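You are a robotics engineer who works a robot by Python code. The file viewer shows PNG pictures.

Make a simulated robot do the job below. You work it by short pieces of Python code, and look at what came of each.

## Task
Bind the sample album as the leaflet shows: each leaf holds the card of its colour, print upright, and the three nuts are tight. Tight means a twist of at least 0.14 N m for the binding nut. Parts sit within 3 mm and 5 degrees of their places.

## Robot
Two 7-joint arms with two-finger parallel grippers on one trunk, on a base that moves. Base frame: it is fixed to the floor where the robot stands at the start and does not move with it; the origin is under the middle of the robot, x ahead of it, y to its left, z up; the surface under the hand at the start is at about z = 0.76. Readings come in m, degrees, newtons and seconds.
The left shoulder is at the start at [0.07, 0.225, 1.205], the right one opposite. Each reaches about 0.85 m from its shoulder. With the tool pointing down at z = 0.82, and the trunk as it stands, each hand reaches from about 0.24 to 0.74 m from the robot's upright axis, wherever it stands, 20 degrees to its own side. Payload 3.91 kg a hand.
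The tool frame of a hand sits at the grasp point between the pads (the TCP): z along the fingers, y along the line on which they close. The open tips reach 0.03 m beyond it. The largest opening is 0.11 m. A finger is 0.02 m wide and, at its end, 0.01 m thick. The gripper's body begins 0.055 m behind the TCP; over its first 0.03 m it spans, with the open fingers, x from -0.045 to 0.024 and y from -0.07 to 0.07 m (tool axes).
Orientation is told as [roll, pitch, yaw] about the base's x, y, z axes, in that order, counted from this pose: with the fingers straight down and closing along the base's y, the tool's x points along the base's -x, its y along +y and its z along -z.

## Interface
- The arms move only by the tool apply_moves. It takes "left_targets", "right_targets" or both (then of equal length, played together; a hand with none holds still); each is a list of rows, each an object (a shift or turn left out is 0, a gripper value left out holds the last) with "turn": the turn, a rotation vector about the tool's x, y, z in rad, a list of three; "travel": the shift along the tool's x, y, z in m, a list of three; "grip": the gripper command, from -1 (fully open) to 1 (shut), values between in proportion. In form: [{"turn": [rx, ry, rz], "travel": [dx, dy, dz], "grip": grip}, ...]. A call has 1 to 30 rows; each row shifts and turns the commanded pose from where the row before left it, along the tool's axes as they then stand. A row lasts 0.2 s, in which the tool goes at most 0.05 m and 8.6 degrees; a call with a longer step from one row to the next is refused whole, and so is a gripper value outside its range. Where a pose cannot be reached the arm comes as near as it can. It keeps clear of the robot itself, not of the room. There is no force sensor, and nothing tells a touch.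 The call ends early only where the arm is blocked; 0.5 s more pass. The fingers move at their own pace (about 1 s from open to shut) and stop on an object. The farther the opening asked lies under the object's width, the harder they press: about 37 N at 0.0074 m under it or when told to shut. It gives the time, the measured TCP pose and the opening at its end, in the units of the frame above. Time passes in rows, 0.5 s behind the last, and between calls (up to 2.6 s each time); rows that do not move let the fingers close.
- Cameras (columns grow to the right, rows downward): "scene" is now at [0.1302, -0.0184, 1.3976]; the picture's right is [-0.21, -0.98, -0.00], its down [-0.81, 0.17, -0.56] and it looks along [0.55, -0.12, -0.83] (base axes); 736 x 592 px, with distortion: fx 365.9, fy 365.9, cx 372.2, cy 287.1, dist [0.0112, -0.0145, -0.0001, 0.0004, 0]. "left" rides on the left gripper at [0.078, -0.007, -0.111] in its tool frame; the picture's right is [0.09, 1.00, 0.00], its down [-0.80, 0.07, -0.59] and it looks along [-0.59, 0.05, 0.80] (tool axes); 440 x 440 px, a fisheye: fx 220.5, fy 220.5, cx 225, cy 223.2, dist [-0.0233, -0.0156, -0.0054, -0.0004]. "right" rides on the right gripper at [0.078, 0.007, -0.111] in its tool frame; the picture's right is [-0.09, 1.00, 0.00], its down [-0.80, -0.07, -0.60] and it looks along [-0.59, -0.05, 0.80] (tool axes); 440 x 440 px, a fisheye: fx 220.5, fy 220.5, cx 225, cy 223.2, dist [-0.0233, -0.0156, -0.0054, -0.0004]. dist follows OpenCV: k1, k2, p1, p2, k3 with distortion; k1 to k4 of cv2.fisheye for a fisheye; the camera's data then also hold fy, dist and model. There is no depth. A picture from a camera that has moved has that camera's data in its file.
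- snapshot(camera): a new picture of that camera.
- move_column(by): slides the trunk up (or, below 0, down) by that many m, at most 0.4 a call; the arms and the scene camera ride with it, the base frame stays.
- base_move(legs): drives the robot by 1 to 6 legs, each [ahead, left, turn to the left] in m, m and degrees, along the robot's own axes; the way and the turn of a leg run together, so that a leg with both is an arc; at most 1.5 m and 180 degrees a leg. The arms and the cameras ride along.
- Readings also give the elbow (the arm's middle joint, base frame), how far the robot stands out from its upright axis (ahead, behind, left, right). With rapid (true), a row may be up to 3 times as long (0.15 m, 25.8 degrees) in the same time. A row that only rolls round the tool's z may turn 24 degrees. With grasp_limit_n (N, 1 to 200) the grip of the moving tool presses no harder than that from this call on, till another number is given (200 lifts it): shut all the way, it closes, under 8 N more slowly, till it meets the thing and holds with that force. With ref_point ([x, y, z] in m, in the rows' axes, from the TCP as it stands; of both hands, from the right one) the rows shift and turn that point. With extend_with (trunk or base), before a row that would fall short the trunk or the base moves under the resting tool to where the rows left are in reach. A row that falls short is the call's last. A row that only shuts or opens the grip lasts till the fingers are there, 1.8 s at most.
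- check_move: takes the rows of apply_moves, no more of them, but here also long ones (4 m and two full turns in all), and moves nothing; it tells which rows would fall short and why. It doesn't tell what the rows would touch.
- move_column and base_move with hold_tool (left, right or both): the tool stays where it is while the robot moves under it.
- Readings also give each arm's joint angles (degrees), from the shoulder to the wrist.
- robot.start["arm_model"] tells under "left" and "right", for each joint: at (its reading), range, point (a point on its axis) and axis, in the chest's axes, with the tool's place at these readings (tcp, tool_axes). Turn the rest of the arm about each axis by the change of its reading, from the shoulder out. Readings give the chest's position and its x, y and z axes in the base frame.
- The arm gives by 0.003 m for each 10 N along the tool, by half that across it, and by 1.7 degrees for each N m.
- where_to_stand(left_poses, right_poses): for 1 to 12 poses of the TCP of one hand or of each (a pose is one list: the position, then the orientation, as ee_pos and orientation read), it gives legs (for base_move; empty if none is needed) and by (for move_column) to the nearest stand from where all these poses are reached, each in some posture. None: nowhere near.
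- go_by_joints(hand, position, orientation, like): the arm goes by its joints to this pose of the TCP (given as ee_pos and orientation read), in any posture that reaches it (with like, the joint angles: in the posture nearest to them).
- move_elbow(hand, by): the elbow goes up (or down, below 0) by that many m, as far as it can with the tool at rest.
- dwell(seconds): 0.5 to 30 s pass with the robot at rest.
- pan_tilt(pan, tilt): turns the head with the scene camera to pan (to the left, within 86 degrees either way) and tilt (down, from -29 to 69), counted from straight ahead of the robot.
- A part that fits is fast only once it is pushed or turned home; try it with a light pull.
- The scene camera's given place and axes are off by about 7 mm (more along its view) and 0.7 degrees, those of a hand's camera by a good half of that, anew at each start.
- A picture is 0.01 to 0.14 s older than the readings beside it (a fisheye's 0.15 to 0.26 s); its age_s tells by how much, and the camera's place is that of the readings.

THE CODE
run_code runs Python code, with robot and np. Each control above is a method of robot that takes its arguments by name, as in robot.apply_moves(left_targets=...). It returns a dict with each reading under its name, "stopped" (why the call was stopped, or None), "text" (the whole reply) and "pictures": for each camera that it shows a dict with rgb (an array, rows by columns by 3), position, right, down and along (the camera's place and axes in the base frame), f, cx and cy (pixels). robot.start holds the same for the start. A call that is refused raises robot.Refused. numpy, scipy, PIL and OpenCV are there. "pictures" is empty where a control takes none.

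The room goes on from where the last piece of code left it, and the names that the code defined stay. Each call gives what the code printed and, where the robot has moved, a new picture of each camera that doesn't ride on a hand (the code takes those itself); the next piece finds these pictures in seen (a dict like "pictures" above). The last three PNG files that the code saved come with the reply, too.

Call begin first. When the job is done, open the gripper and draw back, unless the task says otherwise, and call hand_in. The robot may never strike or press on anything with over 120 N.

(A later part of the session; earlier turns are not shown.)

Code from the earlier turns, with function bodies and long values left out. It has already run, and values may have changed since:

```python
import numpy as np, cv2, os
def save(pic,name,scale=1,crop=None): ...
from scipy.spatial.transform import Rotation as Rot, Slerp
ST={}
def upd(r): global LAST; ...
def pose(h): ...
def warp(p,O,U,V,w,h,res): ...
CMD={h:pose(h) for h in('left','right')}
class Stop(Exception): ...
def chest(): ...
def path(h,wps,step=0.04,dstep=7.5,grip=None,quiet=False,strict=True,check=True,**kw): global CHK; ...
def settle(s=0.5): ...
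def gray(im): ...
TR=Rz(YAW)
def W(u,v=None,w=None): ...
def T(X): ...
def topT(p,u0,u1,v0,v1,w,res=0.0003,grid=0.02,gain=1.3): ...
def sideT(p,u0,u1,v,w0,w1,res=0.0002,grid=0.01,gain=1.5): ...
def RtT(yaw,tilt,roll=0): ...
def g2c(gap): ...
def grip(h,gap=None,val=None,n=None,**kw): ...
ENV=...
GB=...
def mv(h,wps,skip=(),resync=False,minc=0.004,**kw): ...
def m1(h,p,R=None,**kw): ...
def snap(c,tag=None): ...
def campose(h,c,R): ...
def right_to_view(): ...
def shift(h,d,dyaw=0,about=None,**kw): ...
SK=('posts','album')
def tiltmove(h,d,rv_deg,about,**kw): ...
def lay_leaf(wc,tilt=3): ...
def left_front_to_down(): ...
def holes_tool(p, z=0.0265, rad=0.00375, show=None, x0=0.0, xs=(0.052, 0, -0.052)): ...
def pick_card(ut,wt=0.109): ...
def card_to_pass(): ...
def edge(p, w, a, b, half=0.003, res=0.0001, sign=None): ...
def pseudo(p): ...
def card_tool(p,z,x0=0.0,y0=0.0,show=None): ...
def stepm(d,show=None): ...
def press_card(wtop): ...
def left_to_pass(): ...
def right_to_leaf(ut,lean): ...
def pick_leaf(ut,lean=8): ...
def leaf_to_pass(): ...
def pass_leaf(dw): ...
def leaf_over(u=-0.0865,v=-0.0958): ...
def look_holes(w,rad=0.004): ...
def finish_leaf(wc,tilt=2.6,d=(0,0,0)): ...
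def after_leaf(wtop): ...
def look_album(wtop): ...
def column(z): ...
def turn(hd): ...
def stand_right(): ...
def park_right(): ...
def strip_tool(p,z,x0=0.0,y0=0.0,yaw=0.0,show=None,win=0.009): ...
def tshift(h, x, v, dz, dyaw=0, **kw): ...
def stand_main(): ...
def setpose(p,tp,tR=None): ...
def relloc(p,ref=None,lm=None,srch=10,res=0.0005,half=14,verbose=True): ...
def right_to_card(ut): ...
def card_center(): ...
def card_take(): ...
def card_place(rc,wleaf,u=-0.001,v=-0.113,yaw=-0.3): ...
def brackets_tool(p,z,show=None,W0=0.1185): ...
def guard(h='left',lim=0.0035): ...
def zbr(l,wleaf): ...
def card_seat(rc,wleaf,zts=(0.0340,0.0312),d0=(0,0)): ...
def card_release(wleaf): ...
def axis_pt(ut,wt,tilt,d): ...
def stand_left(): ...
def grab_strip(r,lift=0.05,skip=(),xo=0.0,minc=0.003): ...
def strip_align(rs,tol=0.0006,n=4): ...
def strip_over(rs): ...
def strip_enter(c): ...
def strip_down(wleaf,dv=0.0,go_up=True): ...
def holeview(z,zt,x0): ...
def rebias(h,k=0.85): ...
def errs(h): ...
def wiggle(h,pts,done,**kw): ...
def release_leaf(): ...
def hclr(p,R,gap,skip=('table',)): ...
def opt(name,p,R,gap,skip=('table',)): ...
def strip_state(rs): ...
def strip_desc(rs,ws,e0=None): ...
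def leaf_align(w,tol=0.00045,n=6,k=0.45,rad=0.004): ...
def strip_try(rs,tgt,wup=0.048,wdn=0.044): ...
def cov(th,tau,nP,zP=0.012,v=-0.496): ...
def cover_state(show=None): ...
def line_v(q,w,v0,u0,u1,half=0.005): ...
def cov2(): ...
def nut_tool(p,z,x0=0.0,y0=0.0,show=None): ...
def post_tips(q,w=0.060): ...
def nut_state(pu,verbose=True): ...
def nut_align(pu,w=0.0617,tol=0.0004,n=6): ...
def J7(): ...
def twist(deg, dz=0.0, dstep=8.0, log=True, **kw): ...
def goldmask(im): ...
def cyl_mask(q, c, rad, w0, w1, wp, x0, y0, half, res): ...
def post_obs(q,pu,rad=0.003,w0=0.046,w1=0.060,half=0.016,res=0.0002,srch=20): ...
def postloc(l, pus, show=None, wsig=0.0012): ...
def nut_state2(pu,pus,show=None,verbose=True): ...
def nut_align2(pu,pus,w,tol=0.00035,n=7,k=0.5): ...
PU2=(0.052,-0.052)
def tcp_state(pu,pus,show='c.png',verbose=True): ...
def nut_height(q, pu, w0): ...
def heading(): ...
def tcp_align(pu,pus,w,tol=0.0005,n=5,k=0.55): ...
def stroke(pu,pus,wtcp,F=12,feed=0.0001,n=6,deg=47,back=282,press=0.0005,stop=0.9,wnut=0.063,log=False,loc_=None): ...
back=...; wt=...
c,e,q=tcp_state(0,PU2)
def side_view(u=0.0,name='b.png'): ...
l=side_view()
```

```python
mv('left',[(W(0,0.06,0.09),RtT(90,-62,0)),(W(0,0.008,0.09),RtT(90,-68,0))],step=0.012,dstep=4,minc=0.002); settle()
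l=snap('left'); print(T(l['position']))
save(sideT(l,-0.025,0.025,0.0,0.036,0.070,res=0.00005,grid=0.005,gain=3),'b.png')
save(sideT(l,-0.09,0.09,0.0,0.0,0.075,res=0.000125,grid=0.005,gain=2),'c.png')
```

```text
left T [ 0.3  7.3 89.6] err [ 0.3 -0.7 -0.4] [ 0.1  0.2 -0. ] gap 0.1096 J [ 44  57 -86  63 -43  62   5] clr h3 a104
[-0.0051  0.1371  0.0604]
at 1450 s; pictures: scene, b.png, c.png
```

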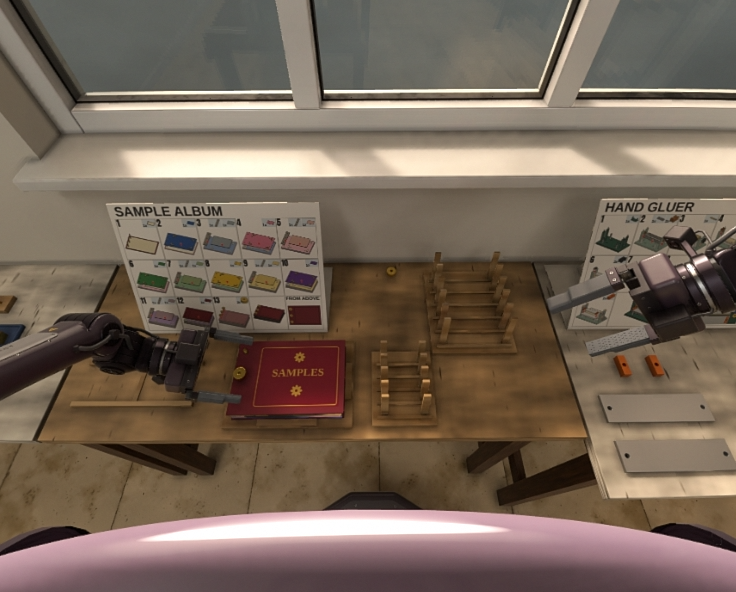

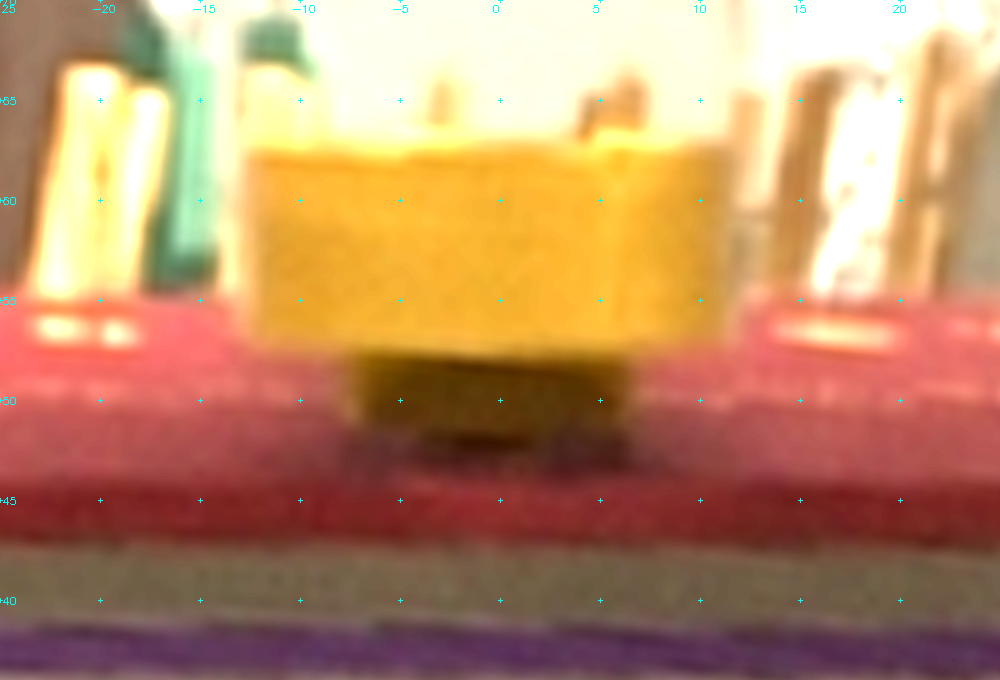

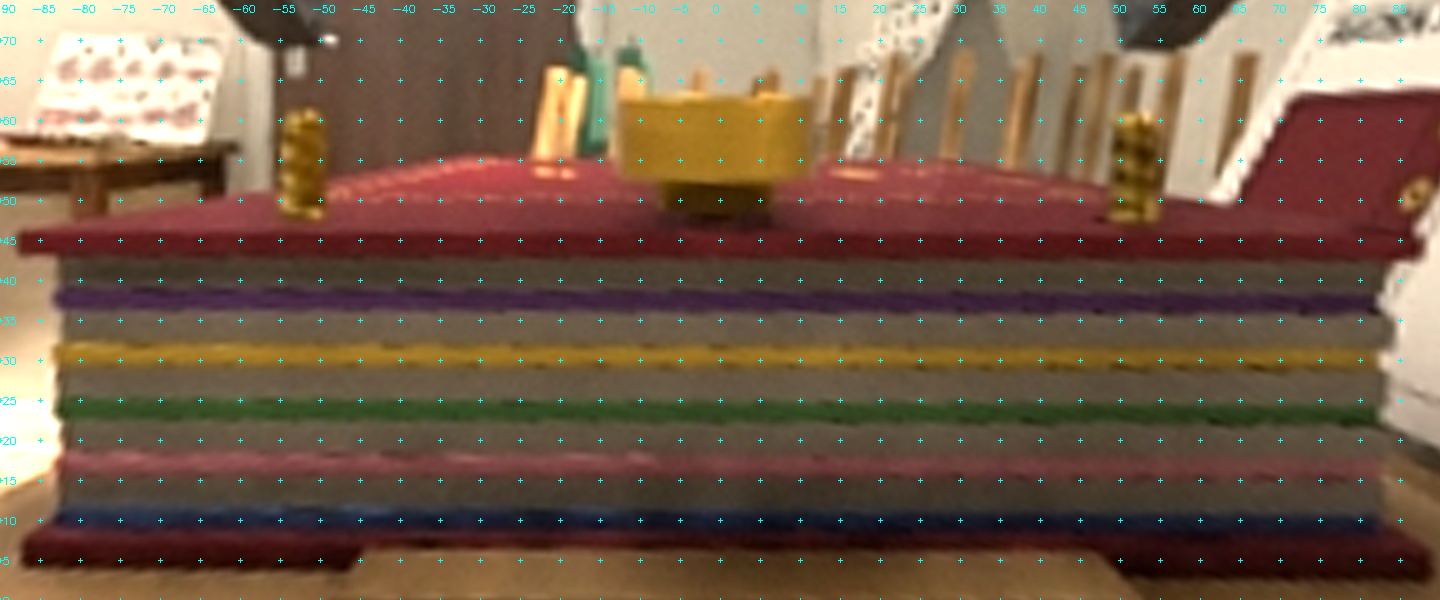

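```python
import inspect
mv('left',[(W(0,0.06,0.095),RtT(90,-62,0)),(W(0,0.05,0.125),RtT(90,-25,0)),(W(0,0,0.125),RtT(90,0,0))],minc=0.001)
rebias('left')
grip('left',0.034,n=2)
m1('left',(0,0,0.10),RtT(90,0,0),skip=SK,minc=-1)
c,e,q=tcp_state(0.0,PU2)
save(topT(q,-0.03,0.03,-0.03,0.03,0.062,res=0.0001,grid=0.005,gain=1.6),'a.png')
print(heading())
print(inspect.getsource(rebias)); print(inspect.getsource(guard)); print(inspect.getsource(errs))
```

```text
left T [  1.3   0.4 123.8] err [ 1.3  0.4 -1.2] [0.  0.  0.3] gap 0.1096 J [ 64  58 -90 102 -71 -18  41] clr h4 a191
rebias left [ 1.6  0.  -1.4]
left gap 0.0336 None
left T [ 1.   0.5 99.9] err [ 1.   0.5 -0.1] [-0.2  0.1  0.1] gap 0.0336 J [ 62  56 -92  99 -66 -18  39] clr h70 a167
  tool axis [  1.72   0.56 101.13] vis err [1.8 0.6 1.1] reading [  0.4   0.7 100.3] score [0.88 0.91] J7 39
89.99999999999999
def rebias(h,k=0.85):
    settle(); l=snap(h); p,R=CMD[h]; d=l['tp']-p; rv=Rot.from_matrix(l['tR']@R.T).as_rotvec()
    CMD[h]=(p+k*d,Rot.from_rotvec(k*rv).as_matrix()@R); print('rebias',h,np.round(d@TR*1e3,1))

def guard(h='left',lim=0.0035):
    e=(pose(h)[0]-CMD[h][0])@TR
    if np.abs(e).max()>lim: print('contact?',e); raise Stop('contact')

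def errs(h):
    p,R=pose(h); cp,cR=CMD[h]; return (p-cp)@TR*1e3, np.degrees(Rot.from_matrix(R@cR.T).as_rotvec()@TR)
at 1460 s; pictures: scene, c.png, a.png
```

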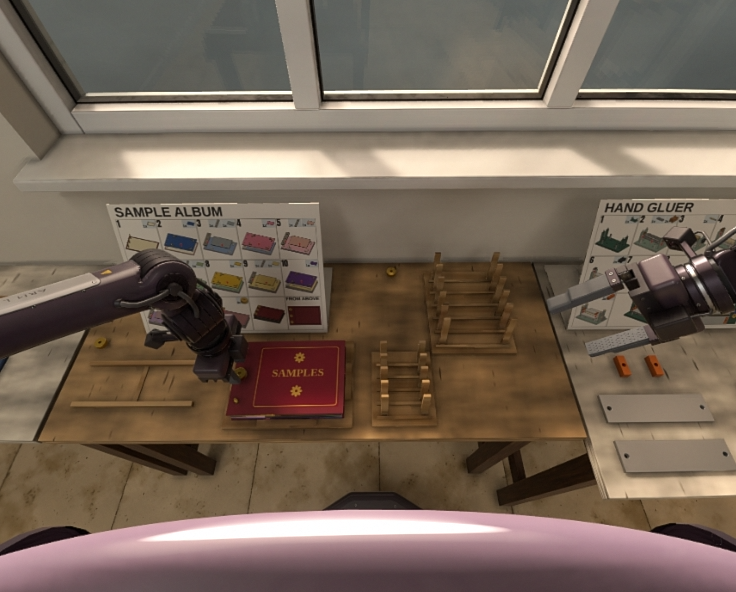

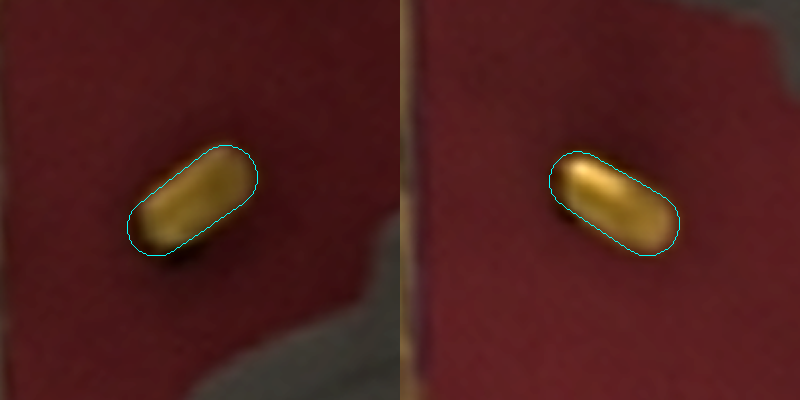

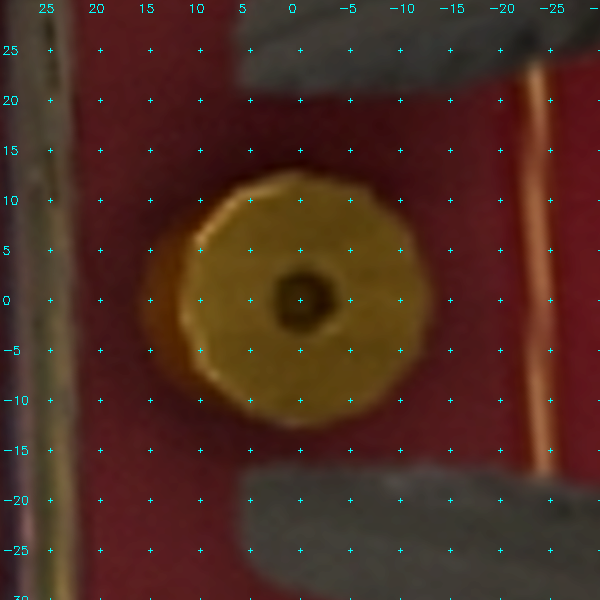

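```python
shift('left',(-0.001,-0.0003,-0.012),step=0.004,skip=SK,minc=-1)
c,e,q=tcp_align(0.0,PU2,0.086)
shift('left',(0,0,-0.006),step=0.003,skip=SK,minc=-1)
c,e,q=tcp_align(0.0,PU2,0.0795)
nut_height(q,0.0,0.062)
r=stroke(0.0,PU2,0.0795,F=12,back=98,log=True,wnut=0.062); print(r,heading())
```

```text
left T [-1.7 -0.2 87.7] err [-0.7  0.1 -0.3] [-0.1  0.1  0.1] gap 0.0336 J [ 61  56 -92  98 -65 -19  38] clr h58 a155
  tool axis [-0.17 -0.55 88.86] vis err [ 0.9 -0.2  0.9] reading [-1.5 -0.6 88.5] score [0.9  0.92] J7 38
left T [-1.9 -0.2 86.1] err [-1.  -0.2 -0.2] [-0.2  0.1  0.1] gap 0.0336 J [ 61  56 -93  97 -64 -19  38] clr h56 a153
  tool axis [-0.43 -0.32 86.95] vis err [ 0.5 -0.2  0.7] reading [-1.5 -0.2 86.9] score [0.88 0.9 ] J7 38
left T [-2.2 -0.3 85.7] err [-1.6 -0.5 -0. ] [-0.2  0.1  0.1] gap 0.0336 J [ 61  56 -93  98 -64 -19  38] clr h56 a153
  tool axis [-0.46 -0.58 86.6 ] vis err [ 0.3 -0.7  0.9] reading [-1.5 -0.6 86.4] score [0.9 0.9] J7 38
left T [-0.4 -0.4 85.9] err [-0.  -0.9  0.2] [-0.2  0.1  0.1] gap 0.0336 J [ 61  56 -92  97 -64 -19  38] clr h56 a153
  tool axis [ 0.3   0.25 86.73] vis err [ 0.8 -0.2  1. ] reading [-1.   0.1 86. ] score [0.85 0.93] J7 37
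left T [-0.9  0.7 79.5] err [-0.5  0.2 -0.2] [-0.1  0.1  0.1] gap 0.0336 J [ 60  55 -93  96 -64 -19  37] clr h50 a147
  tool axis [ 0.27  0.87 80.17] vis err [0.7 0.5 0.5] reading [-1.1  1.3 79.9] score [0.86 0.92] J7 37
left T [-1.3  0.4 79. ] err [-0.7  0.4 -0.7] [-0.1  0.1  0.1] gap 0.0336 J [ 60  55 -93  96 -64 -19  37] clr h50 a146
  tool axis [ 0.07 -0.04 80.43] vis err [0.7 0.  0.7] reading [-1.4 -0.5 80.3] score [0.9  0.93] J7 37
  nut top at w 62.94 (side offset 0.24)
stroke: axis [-0.1 -0.1 80.1]   nut top at w 65.11 (side offset 1.06)
  twist   47 J [ 54.4  55.2 -85.2  96.1 -66.6 -22.   86.2] w 79.6 cmd 79.3 err [0.2 1.7 0.3] rot [0.15 0.17 0.02] gap 0.0242
  twist   47 J [ 59.9  55.5 -92.2  97.2 -64.1 -20.   41.1] w 79.8 cmd 79.2 err [-0.2  0.4  0.6] rot [ 0.17 -0.14  0.12] gap 0.0243
  twist   47 J [ 64.7  55.1 -98.8  97.6 -61.5 -17.9  -4.3] w 80.5 cmd 79.1 err [ 1.3 -0.5  1.4] rot [-0.17 -0.2   0.12] gap 0.0243
  twist   47 J [  69.3   54.  -105.5   97.5  -59.1  -16.   -49.5] w 79.2 cmd 79.0 err [0.2 0.7 0.2] rot [0.16 0.14 0.32] gap 0.0243
  twist   47 J [  76.1   53.  -114.2   98.7  -55.9  -13.6  -94.1] w 79.4 cmd 78.9 err [1.6 0.8 0.5] rot [ 0.17 -0.14 -0.08] gap 0.0242
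  twist   47 J [  81.    51.1 -121.6   98.9  -52.   -11.5 -138.9] w 79.6 cmd 78.8 err [ 2.3 -0.3  0.8] rot [-0.06 -0.36 -0.08] gap 0.0242
   gap 24.2 [24.2 24.3 24.3 24.3 24.2 24.2] lag [ 0.   0.1  0.1  0.3 -0.1 -0.1] dz [0.3 0.6 1.4 0.2 0.5 0.8] 
(282, False, np.float64(0.06510797620144486)) -94.09791094930331
at 1484 s; pictures: scene, c.png, b.png
```

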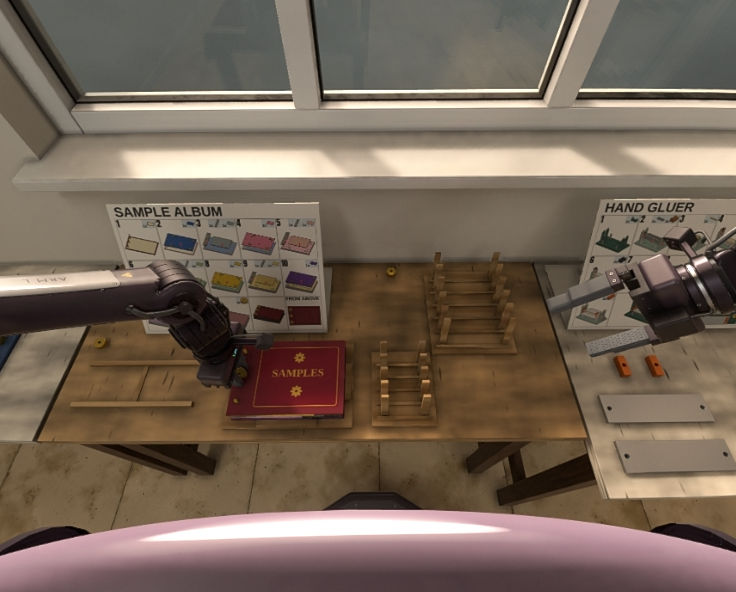

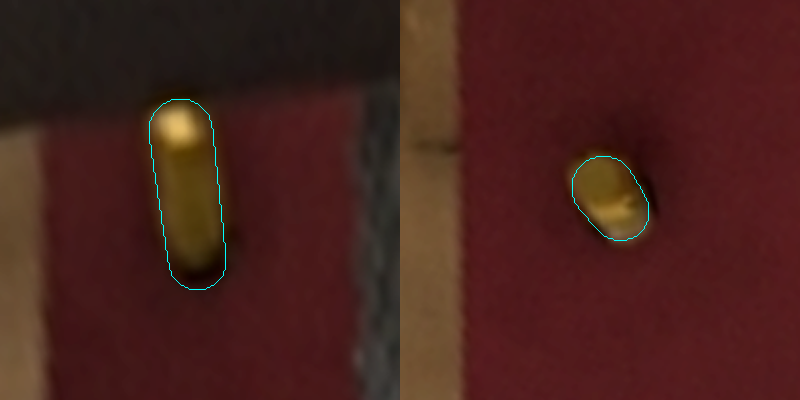

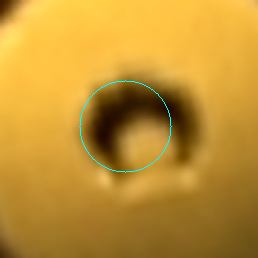

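```python
def fine(n,deg=11,feed=0.00002):
    L=[]
    for i in range(n):
        e,rv=twist(deg,feed,dstep=12,log=False); L.append((heading(),ST['left_finger_gap']*1e3,rv[2],e[0],e[1],e[2])); guard('left',0.006)
    L=np.array(L); print(' head',L[:,0].round(0)); print(' gap ',L[:,1].round(1)); print(' lag ',L[:,2].round(2)); print(' dz  ',L[:,5].round(1)); return L
def regrip(pu,pus,wtcp,F,back,loc_=None,wnut=0.062):
    upd(robot.apply_moves(left_targets=[{'grip':g2c(0.034)},{}]))
    if back: twist(-back,dstep=20,log=False)
    for i in range(4):
        c,e,q=(loc_ or tcp_state)(pu,pus,verbose=False); d=-c[:2]
        if i==0:
            p_,R_=CMD['left']; rv=Rot.from_matrix(q['tR']@R_.T).as_rotvec(); CMD['left']=(p_+0.8*(pose('left')[0]-p_),Rot.from_rotvec(0.5*rv).as_matrix()@R_)
        if np.linalg.norm(d)<0.0007 and abs(c[2]-wtcp)<0.0012: break
        if np.linalg.norm(d)>0.005: raise Stop('off')
        p_,R_=CMD['left']; path('left',[(p_+TR@np.array([d[0]*0.6,d[1]*0.6,(wtcp-c[2])*0.7]),R_)],step=0.002,quiet=True,check=False)
    print('axis',np.round(c*1e3,1),end=' '); wn=nut_height(q,pu,wnut)
    upd(robot.apply_moves(left_targets=[{'grip':1},{},{},{}],grasp_limit_n=F)); print('gap',ST['left_finger_gap']); return q
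upd(robot.apply_moves(left_targets=[{'grip':g2c(0.034)},{}]))
c,e,q=tcp_state(0.0,PU2); nut_height(q,0.0,0.062)
q=regrip(0.0,PU2,0.0795,12,184)
l0=snap('left')
L=fine(8)
l1=snap('left')
save(np.hstack([topT(pseudo(l),-0.02,0.02,-0.02,0.02,0.1-0.0175,res=0.00008,grid=0.005,gain=1.6) for l in (l0,l1)]),'a.png')
```

```text
tool axis [-2.28  0.7  79.63] vis err [0.6 1.5 0.8] reading [-3.6 -0.2 79.5] score [0.86 0.9 ] J7 -138
  nut top at w 61.60 (side offset -0.09)
axis [ 0.1 -0.6 79.8]   nut top at w 62.93 (side offset 0.14)
gap 0.0244
 head [79. 68. 57. 46. 35. 24. 13.  2.]
 gap  [23.5 23.  24.1 24.3 23.8 22.5 23.8 24.6]
 lag  [-0.27 -0.07  0.33  0.33 -0.17  0.13  0.23 -0.07]
 dz   [ 1.3  1.2  1.5  0.1  0.2 -0.2  0.1  0.7]
at 1499 s; pictures: scene, c.png, b.png, a.png
```

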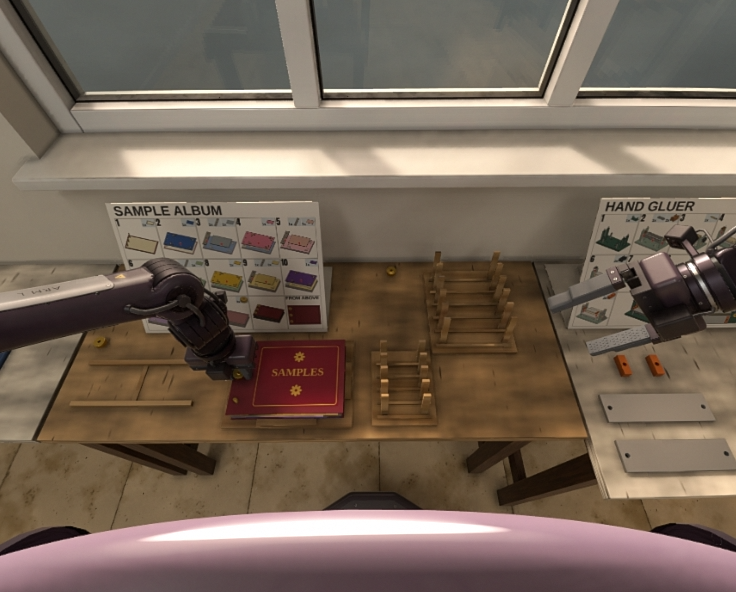

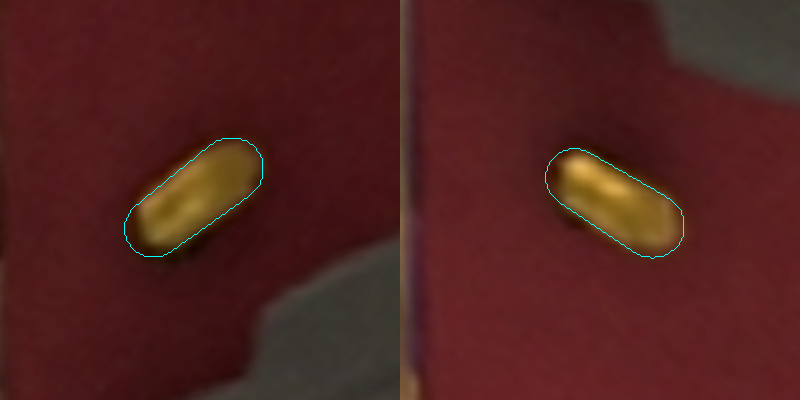

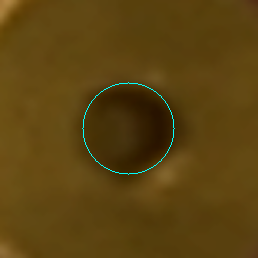

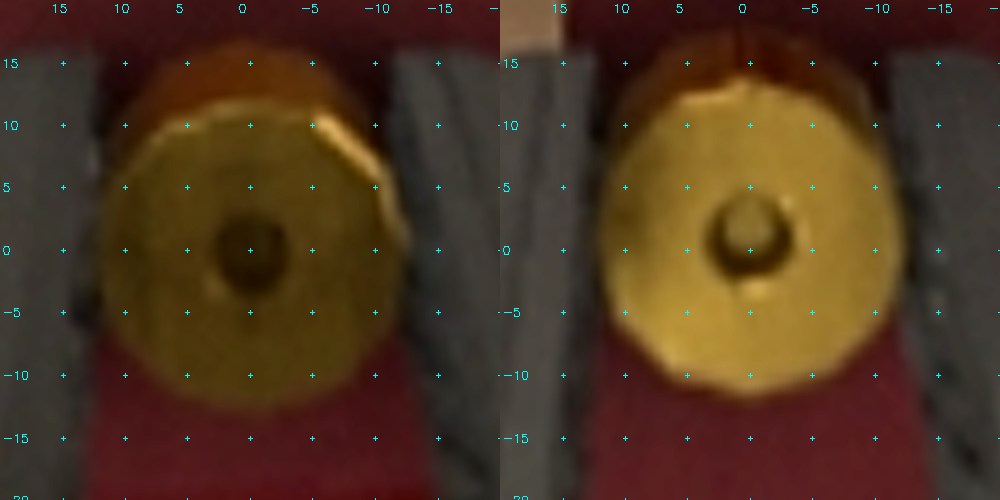

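```python
upd(robot.apply_moves(left_targets=[{'grip':g2c(0.034)},{}]))
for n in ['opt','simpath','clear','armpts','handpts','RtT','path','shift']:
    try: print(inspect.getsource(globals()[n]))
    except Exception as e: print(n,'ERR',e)
print(ENV if len(str(ENV))<3000 else list(ENV))
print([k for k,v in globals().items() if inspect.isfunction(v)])
```

```text
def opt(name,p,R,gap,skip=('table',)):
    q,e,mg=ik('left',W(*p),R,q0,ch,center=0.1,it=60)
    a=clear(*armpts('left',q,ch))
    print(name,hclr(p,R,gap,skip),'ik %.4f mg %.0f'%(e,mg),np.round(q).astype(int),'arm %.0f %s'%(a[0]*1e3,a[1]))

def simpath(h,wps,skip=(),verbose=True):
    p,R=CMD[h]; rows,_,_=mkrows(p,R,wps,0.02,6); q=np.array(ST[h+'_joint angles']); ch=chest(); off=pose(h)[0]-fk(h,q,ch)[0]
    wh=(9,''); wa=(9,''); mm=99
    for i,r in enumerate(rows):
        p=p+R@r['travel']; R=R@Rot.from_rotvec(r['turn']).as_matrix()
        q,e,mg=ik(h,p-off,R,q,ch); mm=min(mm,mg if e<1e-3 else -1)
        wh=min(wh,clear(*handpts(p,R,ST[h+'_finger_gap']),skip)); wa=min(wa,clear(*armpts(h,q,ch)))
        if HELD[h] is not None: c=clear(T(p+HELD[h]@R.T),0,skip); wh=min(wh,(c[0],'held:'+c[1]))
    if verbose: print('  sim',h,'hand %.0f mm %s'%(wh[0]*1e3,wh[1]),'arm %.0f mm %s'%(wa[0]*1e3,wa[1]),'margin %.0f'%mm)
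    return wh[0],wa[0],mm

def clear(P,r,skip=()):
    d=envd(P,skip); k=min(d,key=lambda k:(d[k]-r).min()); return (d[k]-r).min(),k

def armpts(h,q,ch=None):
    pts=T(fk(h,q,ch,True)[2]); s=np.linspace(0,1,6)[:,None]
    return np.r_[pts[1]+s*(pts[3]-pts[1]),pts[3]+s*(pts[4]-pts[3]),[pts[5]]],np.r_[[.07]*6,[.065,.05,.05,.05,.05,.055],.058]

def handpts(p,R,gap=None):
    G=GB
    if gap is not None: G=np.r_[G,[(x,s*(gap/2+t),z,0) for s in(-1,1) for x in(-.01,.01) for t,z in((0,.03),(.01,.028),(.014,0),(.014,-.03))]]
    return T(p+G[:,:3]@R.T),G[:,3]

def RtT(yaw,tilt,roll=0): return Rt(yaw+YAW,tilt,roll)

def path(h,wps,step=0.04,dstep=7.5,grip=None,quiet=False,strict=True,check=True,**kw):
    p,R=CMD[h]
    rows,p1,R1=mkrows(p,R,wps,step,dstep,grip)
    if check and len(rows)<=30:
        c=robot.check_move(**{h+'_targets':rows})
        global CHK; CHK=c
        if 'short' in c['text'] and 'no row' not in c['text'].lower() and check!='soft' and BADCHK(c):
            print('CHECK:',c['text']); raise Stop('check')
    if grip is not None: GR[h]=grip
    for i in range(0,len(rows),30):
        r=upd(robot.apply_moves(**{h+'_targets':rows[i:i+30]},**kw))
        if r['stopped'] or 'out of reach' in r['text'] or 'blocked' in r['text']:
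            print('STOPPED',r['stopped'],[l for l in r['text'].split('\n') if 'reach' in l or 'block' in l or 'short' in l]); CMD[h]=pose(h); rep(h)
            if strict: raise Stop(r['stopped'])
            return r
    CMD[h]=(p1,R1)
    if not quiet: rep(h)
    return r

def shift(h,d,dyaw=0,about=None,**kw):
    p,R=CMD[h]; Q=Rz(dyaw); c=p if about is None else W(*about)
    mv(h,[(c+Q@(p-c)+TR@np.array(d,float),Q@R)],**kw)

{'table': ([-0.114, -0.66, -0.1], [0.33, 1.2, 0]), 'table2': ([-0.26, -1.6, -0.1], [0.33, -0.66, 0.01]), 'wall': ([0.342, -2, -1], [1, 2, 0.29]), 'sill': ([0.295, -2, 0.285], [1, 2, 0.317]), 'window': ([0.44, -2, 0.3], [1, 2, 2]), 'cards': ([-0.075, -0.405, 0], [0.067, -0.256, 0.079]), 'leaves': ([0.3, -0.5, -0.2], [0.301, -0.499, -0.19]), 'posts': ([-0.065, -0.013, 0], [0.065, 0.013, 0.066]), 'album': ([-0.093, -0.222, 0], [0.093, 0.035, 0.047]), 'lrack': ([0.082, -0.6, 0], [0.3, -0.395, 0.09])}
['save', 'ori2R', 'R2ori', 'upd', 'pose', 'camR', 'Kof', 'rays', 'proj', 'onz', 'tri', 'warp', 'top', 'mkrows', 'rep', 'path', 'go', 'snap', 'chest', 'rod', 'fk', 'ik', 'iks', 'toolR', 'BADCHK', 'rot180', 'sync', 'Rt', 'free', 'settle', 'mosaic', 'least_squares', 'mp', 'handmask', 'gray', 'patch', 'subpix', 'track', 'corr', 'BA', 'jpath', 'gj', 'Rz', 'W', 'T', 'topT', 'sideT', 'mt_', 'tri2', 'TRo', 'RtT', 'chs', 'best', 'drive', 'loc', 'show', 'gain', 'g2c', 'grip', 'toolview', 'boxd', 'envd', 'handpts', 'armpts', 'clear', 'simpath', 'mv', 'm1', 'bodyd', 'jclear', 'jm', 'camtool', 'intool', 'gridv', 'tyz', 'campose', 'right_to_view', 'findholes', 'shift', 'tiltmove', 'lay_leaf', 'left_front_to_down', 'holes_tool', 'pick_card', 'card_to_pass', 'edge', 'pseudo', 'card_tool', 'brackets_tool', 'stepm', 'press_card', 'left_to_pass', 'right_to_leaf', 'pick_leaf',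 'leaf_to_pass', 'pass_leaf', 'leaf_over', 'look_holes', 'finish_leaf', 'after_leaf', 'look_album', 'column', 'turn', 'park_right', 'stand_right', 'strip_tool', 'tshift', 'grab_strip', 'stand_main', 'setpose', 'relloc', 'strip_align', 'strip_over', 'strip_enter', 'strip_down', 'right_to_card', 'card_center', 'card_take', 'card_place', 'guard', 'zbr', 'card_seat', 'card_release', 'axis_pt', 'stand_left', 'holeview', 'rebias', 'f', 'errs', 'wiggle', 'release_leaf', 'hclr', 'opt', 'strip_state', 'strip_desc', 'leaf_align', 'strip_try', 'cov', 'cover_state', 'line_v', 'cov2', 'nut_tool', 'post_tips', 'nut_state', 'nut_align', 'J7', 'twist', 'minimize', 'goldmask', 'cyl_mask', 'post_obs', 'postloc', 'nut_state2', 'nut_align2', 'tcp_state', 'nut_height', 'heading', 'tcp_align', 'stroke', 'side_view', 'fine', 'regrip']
at 1500 s; pictures: scene
```

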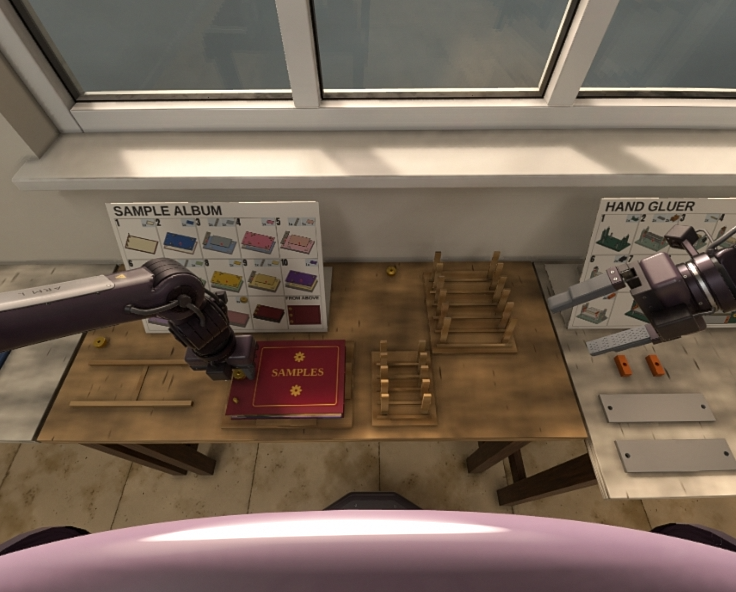

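```python
shift('left',(0,0,0.045),step=0.01,skip=SK,minc=-1)
twist(-88,dstep=20)
print(GB.round(3).tolist())
q0=np.array(ST['left_joint angles']); ch=chest()
for tilt in (-75,-80,-85,-90):
    R=RtT(90,tilt,0); Rt_=TR.T@R
    for cam in ((0,0.08,0.058),(0,0.07,0.055)):
        p=np.array(cam)-Rt_@np.array([0.078,-0.007,-0.111])
        opt('tilt %d cam %s tcp %s'%(tilt,cam,p.round(3)),p,R,0.034,skip=())
# the right hand as seen by the scene camera, for the camera housing's size
im=seen['scene']['rgb']; save(cv2.resize(im[200:400,530:736],None,fx=4,fy=4,interpolation=cv2.INTER_CUBIC),'a.png')
```

```text
left T [ -1.6  -2.2 126.2] err [-0.2 -1.8  2.6] [-0.3  0.  -0.1] gap 0.0344 J [  74   58 -103  104  -66  -14  -44] clr h64 a193
  twist  -88 J [ 67.7  58.  -94.9 103.3 -69.  -16.8  42.5] w 124.9 cmd 123.6 err [0.2 1.1 1.3] rot [ 0.04 -0.15  0.13] gap 0.0344
[[-0.045, -0.062, -0.055, 0.0], [-0.045, -0.062, -0.085, 0.0], [-0.045, -0.041, -0.055, 0.0], [-0.045, -0.041, -0.085, 0.0], [-0.045, -0.021, -0.055, 0.0], [-0.045, -0.021, -0.085, 0.0], [-0.045, 0.0, -0.055, 0.0], [-0.045, 0.0, -0.085, 0.0], [-0.045, 0.021, -0.055, 0.0], [-0.045, 0.021, -0.085, 0.0], [-0.045, 0.041, -0.055, 0.0], [-0.045, 0.041, -0.085, 0.0], [-0.045, 0.062, -0.055, 0.0], [-0.045, 0.062, -0.085, 0.0], [-0.01, -0.062, -0.055, 0.0], [-0.01, -0.062, -0.085, 0.0], [-0.01, -0.041, -0.055, 0.0], [-0.01, -0.041, -0.085, 0.0], [-0.01, -0.021, -0.055, 0.0], [-0.01, -0.021, -0.085, 0.0], [-0.01, 0.0, -0.055, 0.0], [-0.01, 0.0, -0.085, 0.0], [-0.01, 0.021, -0.055, 0.0], [-0.01, 0.021, -0.085, 0.0], [-0.01, 0.041, -0.055, 0.0], [-0.01, 0.041, -0.085, 0.0], [-0.01, 0.062, -0.055, 0.0], [-0.01, 0.062, -0.085, 0.0], [0.025, -0.062, -0.055, 0.0], [0.025, -0.062, -0.085, 0.0], [0.025, -0.041, -0.055, 0.0], [0.025, -0.041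, -0.085, 0.0], [0.025, -0.021, -0.055, 0.0], [0.025, -0.021, -0.085, 0.0], [0.025, 0.0, -0.055, 0.0], [0.025, 0.0, -0.085, 0.0], [0.025, 0.021, -0.055, 0.0], [0.025, 0.021, -0.085, 0.0], [0.025, 0.041, -0.055, 0.0], [0.025, 0.041, -0.085, 0.0], [0.025, 0.062, -0.055, 0.0], [0.025, 0.062, -0.085, 0.0], [-0.025, -0.06, -0.112, 0.0], [-0.025, -0.04, -0.112, 0.0], [-0.025, -0.02, -0.112, 0.0], [-0.025, 0.0, -0.112, 0.0], [-0.025, 0.02, -0.112, 0.0], [-0.025, 0.04, -0.112, 0.0], [-0.025, 0.06, -0.112, 0.0], [0.025, -0.06, -0.112, 0.0], [0.025, -0.04, -0.112, 0.0], [0.025, -0.02, -0.112, 0.0], [0.025, 0.0, -0.112, 0.0], [0.025, 0.02, -0.112, 0.0], [0.025, 0.04, -0.112, 0.0], [0.025, 0.06, -0.112, 0.0], [0.0, 0.0, -0.13, 0.04], [0.0, 0.0, -0.16, 0.04], [0.084, 0.0, -0.118, 0.024]]
tilt -75 cam (0, 0.08, 0.058) tcp [ 0.007 -0.047  0.105] {'table': 30, 'posts': 29, 'album': 30} ik 0.0000 mg 52 [ 42  55 -85  67 -32  63  15] arm 89 album
tilt -75 cam (0, 0.07, 0.055) tcp [ 0.007 -0.057  0.102] {'table': 27, 'posts': 26, 'album': 20} ik 0.0000 mg 53 [ 41  54 -85  68 -31  62  16] arm 80 album
tilt -80 cam (0, 0.08, 0.058) tcp [ 0.007 -0.043  0.116] {'table': 29, 'posts': 35, 'album': 29} ik 0.0000 mg 45 [ 42  55 -85  66 -30  70  16] arm 91 table
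tilt -80 cam (0, 0.07, 0.055) tcp [ 0.007 -0.053  0.113] {'table': 26, 'posts': 31, 'album': 19} ik 0.0000 mg 47 [ 41  54 -85  66 -29  68  17] arm 82 album
tilt -85 cam (0, 0.08, 0.058) tcp [ 0.007 -0.037  0.126] {'table': 29, 'album': 29} ik 0.0000 mg 39 [ 41  54 -86  64 -27  76  18] arm 85 table
tilt -85 cam (0, 0.07, 0.055) tcp [ 0.007 -0.047  0.123] {'table': 26, 'posts': 37, 'album': 19} ik 0.0000 mg 41 [ 40  53 -85  64 -26  74  19] arm 82 table
tilt -90 cam (0, 0.08, 0.058) tcp [ 0.007 -0.031  0.136] {'table': 28, 'album': 28} ik 0.0000 mg 33 [ 40  53 -85  61 -23  82  21] arm 78 table
tilt -90 cam (0, 0.07, 0.055) tcp [ 0.007 -0.041  0.133] {'table': 25, 'album': 18} ik 0.0000 mg 35 [ 39  53 -84  62 -22  80  21] arm 75 table
at 1503 s; pictures: scene, a.png
```

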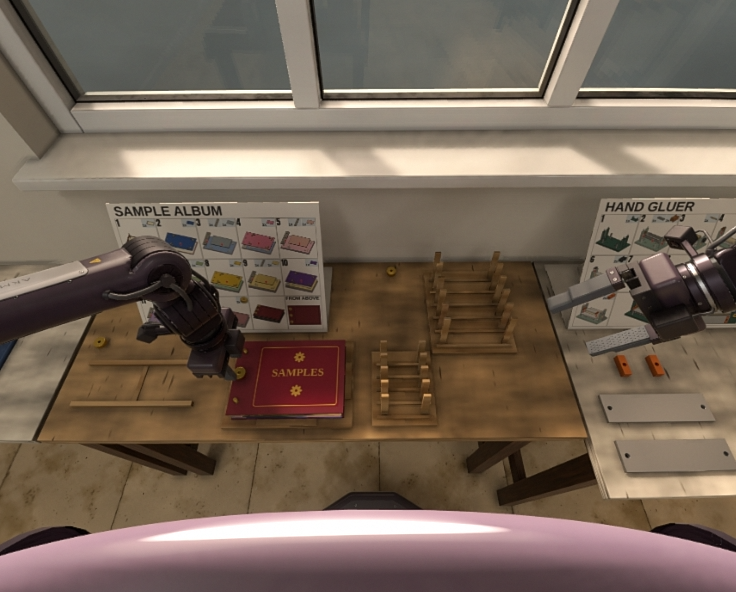

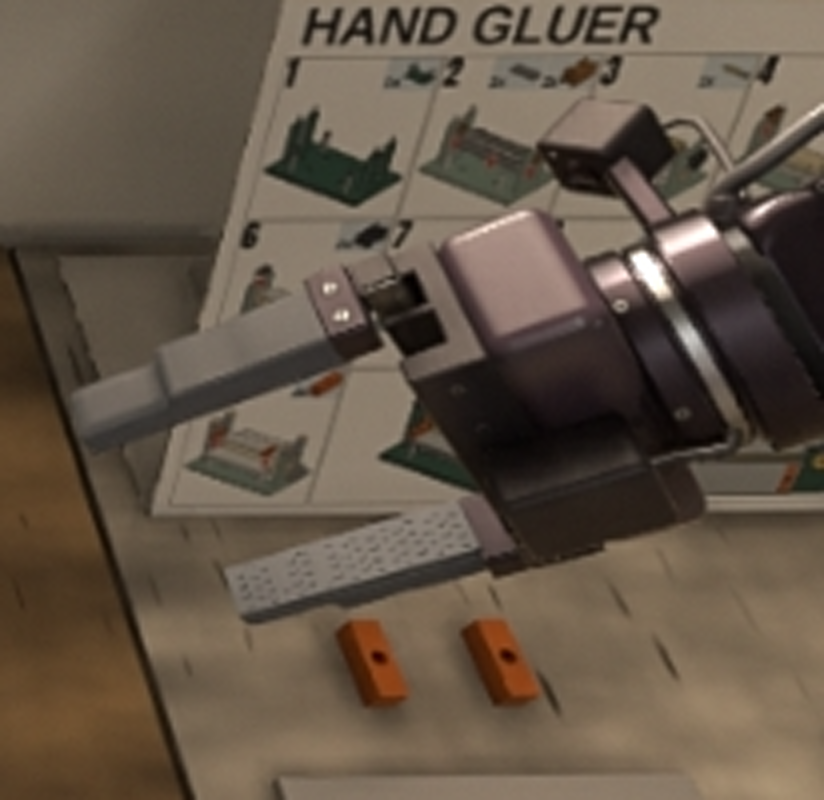

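```python
def campos_tcp(cam,tilt):
    R=RtT(90,tilt,0); return np.array(cam)-(TR.T@R)@np.array([0.078,-0.007,-0.111]),R
def close_side(u=0.0,v=0.07,w=0.056,tilt=-80,name='b.png',first=True):
    p,R=campos_tcp((u,v,w),tilt)
    if first: mv('left',[(W(u,0.0,0.15),RtT(90,-35,0)),(W(*(p+[0,0.015,0.04])),R)],step=0.02,dstep=6,minc=0.012)
    m1('left',p,R,step=0.01,minc=0.010); settle(); l=snap('left'); print('cam',T(l['position']).round(4))
    save(sideT(l,u-0.03,u+0.03,0.0,0.03,0.07,res=0.00006,grid=0.005,gain=1.8),name); return l
l=close_side()
save(cv2.resize(l['rgb'],None,fx=2,fy=2,interpolation=cv2.INTER_CUBIC),'a.png')
```

```text
left T [  6.9 -36.7 155. ] err [-0.1  1.2  1.5] [-0.2 -0.2 -0.2] gap 0.0344 J [ 43  61 -83  75 -30  68  19] clr h31 a125
left T [  5.3 -52.  113.9] err [-1.7  0.9  0.4] [-0.2 -0.2 -0.3] gap 0.0344 J [ 41  55 -85  67 -28  68  17] clr h19 a84
cam [0.0008 0.0678 0.0571]
at 1508 s; pictures: scene, b.png, a.png
```

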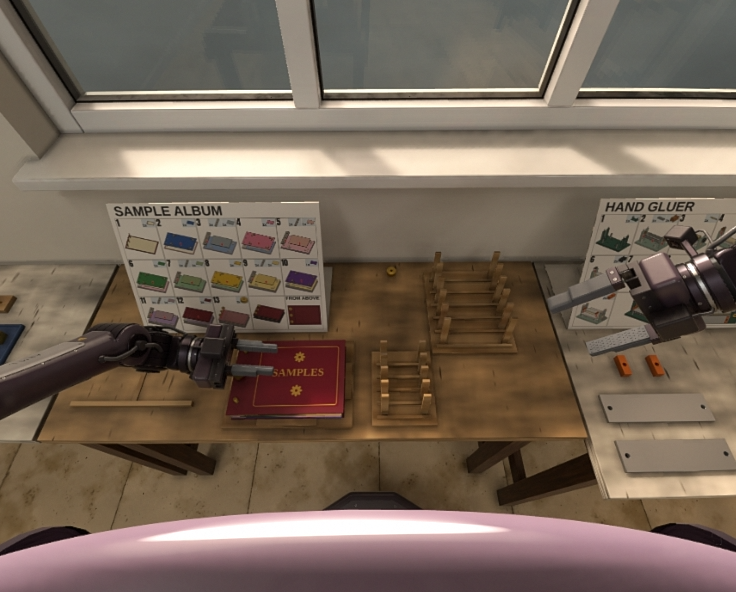

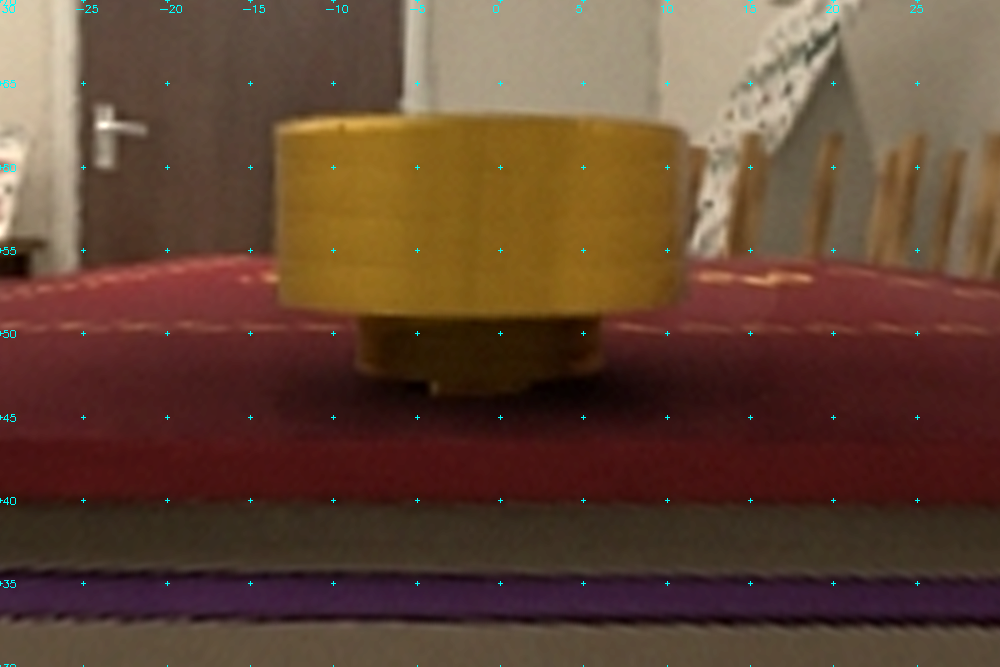

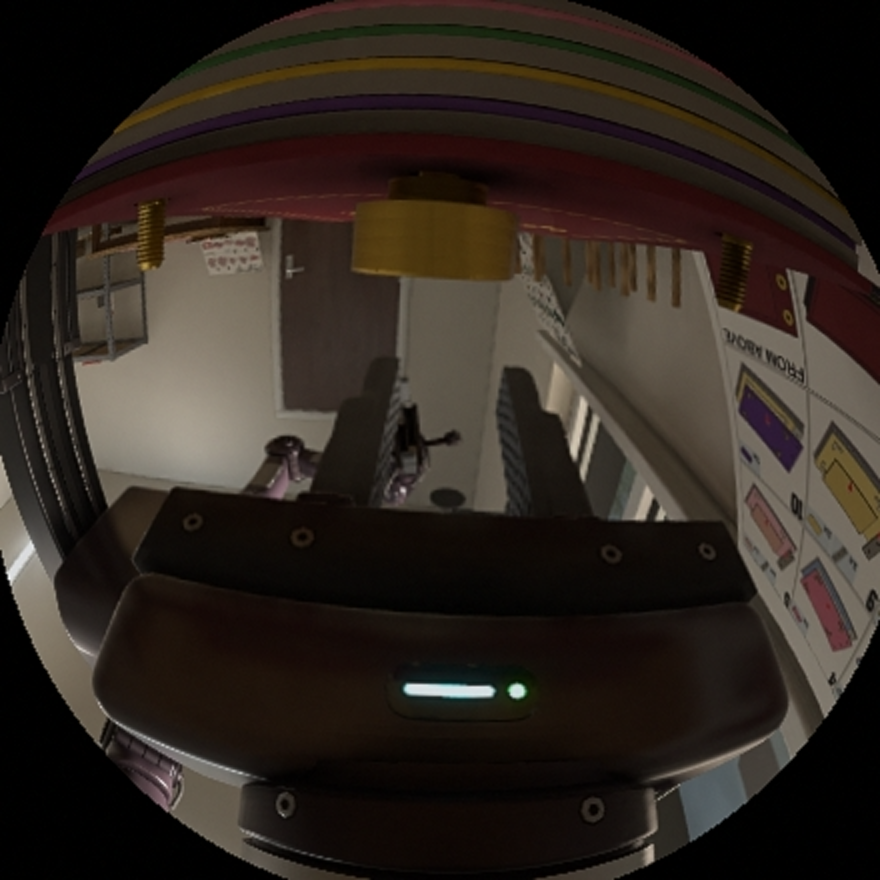

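```python
def leave_side(u=0.0,u2=None):
    p,R=CMD['left']; u2=u if u2 is None else u2
    mv('left',[(p+TR@np.array([0,0.015,0.04]),R),(W(u2,0.0,0.15),RtT(90,-35,0)),(W(u2,0,0.125),RtT(90,0,0))],step=0.02,dstep=6,minc=0.010)
    rebias('left')
def over_nut(pu,pus,w=0.0795,loc_=None):
    m1('left',(pu-0.001,0,0.10),RtT(90,0,0),skip=SK,minc=-1)
    for ww in (0.098,0.087,w):
        for i in range(3):
            c,e,q=(loc_ or tcp_state)(pu,pus,verbose=False); d=-c[:2]
            if i>0 and np.linalg.norm(d)<0.0009 and abs(c[2]-ww)<0.0015: break
            if np.linalg.norm(d)>0.005: raise Stop('off')
            p_,R_=CMD['left']; path('left',[(p_+TR@np.array([d[0]*0.6,d[1]*0.6,(ww-c[2])*0.9]),R_)],step=0.004,quiet=True,check=False); guard('left',0.0045)
    print('over nut',np.round(c*1e3,1))
leave_side()
over_nut(0.0,PU2)
q=regrip(0.0,PU2,0.0795,20,0)
L20=fine(14,deg=6,feed=0)
```

```text
left T [ -0.4   1.3 126.7] err [-0.4  1.3  1.7] [0.1 0.  0.1] gap 0.0344 J [ 67  58 -94 103 -69 -17  42] clr h27 a193
rebias left [0.  0.9 1.7]
left T [-1.9 -0.1 98.2] err [-0.9 -0.1 -1.8] [-0.1  0.  -0.1] gap 0.0344 J [ 64  57 -95 100 -65 -18  40] clr h70 a165
over nut [-0.7 -0.1 80.4]
axis [ 0.2 -0.  80.5]   nut top at w 63.04 (side offset 0.27)
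gap 0.024
 head [84. 78. 72. 66. 60. 54. 48. 42. 36. 30. 24. 18. 12.  6.]
 gap  [23.9 23.5 22.7 22.7 22.7 23.  23.6 23.8 24.1 24.4 23.4 22.6 22.7 23.5]
 lag  [ 0.07 -0.13 -0.03  0.47  0.27  0.37  0.37  0.47  0.07 -0.03 -0.23 -0.33  0.67  0.47]
 dz   [ 0.2  0.3 -0.3 -0.3 -0.   0.1 -0.1 -0.   0.1  0.2  0.3  0.5  0.5  0.4]
at 1533 s; pictures: scene, c.png, b.png
```

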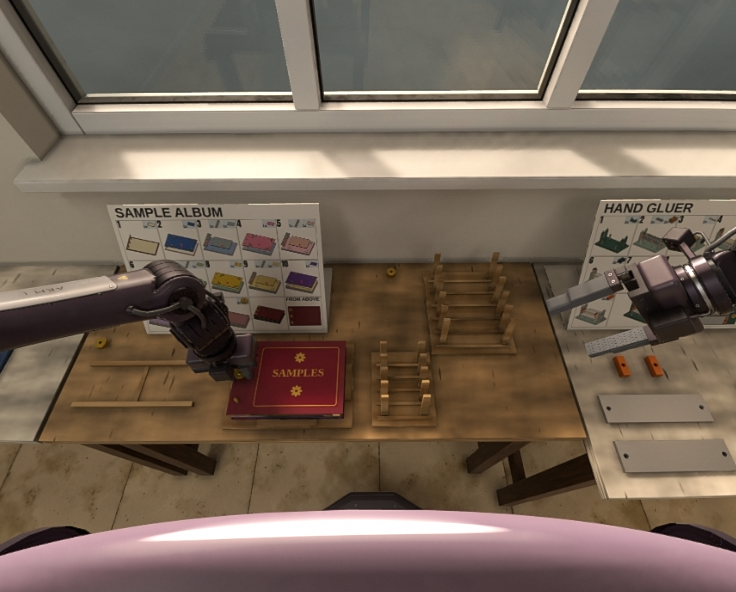

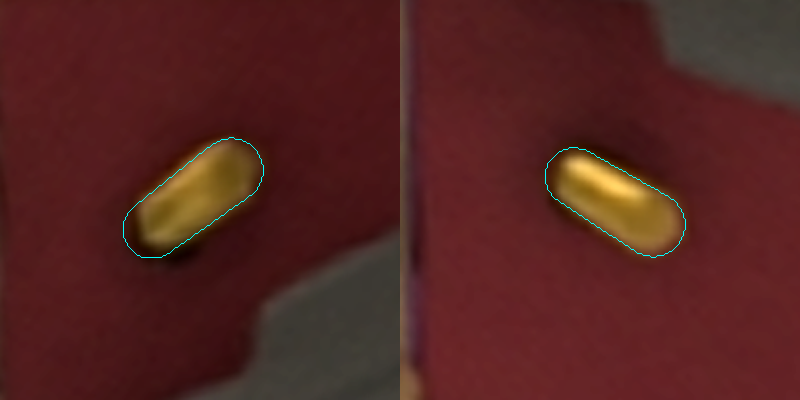

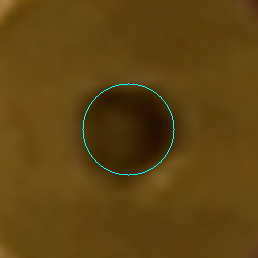

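```python
def rel_rot(l0,l1):
    # turn of the hand between two pictures, from the far background (outside the fingers)
    a=topT(l0,-0.10,0.10,-0.23,0.05,0.046,res=0.0004,grid=1,gain=1.5) if False else None
    ims=[gray(warp(setpose(l,l0['tp'],l0['tR']),W(0.10,0.03,0.046),-TR[:,1],-TR[:,0],0.25,0.20,0.0004)) for l in (l0,l1)]
    return ims
settle(); la=snap('left'); ja=J7(); ea=errs('left')
upd(robot.apply_moves(left_targets=[{'grip':g2c(0.034)},{},{}])); lb=snap('left'); jb=J7(); eb=errs('left')
print('J7',ja,jb,'rot',ea[1],eb[1])
g0=cv2.cvtColor(la['rgb'],cv2.COLOR_RGB2GRAY); g1=cv2.cvtColor(lb['rgb'],cv2.COLOR_RGB2GRAY)
pts=cv2.goodFeaturesToTrack(g0,300,0.01,5); p1,st,er=cv2.calcOpticalFlowPyrLK(g0,g1,pts,None,winSize=(15,15),maxLevel=2)
im=la['rgb'].copy(); im=cv2.resize(im,None,fx=2,fy=2)
for a,b in zip(pts[:,0],p1[:,0]): cv2.line(im,tuple((a*2).astype(int)),tuple((a*2+(b-a)*20).astype(int)),(0,255,0),1)
save(im,'a.png')
```

```text
J7 -42.7 -43.1 rot [-0.0059 -0.1205  0.3706] [ 0.0826 -0.0106 -0.1294]
at 1535 s; pictures: scene, a.png
```

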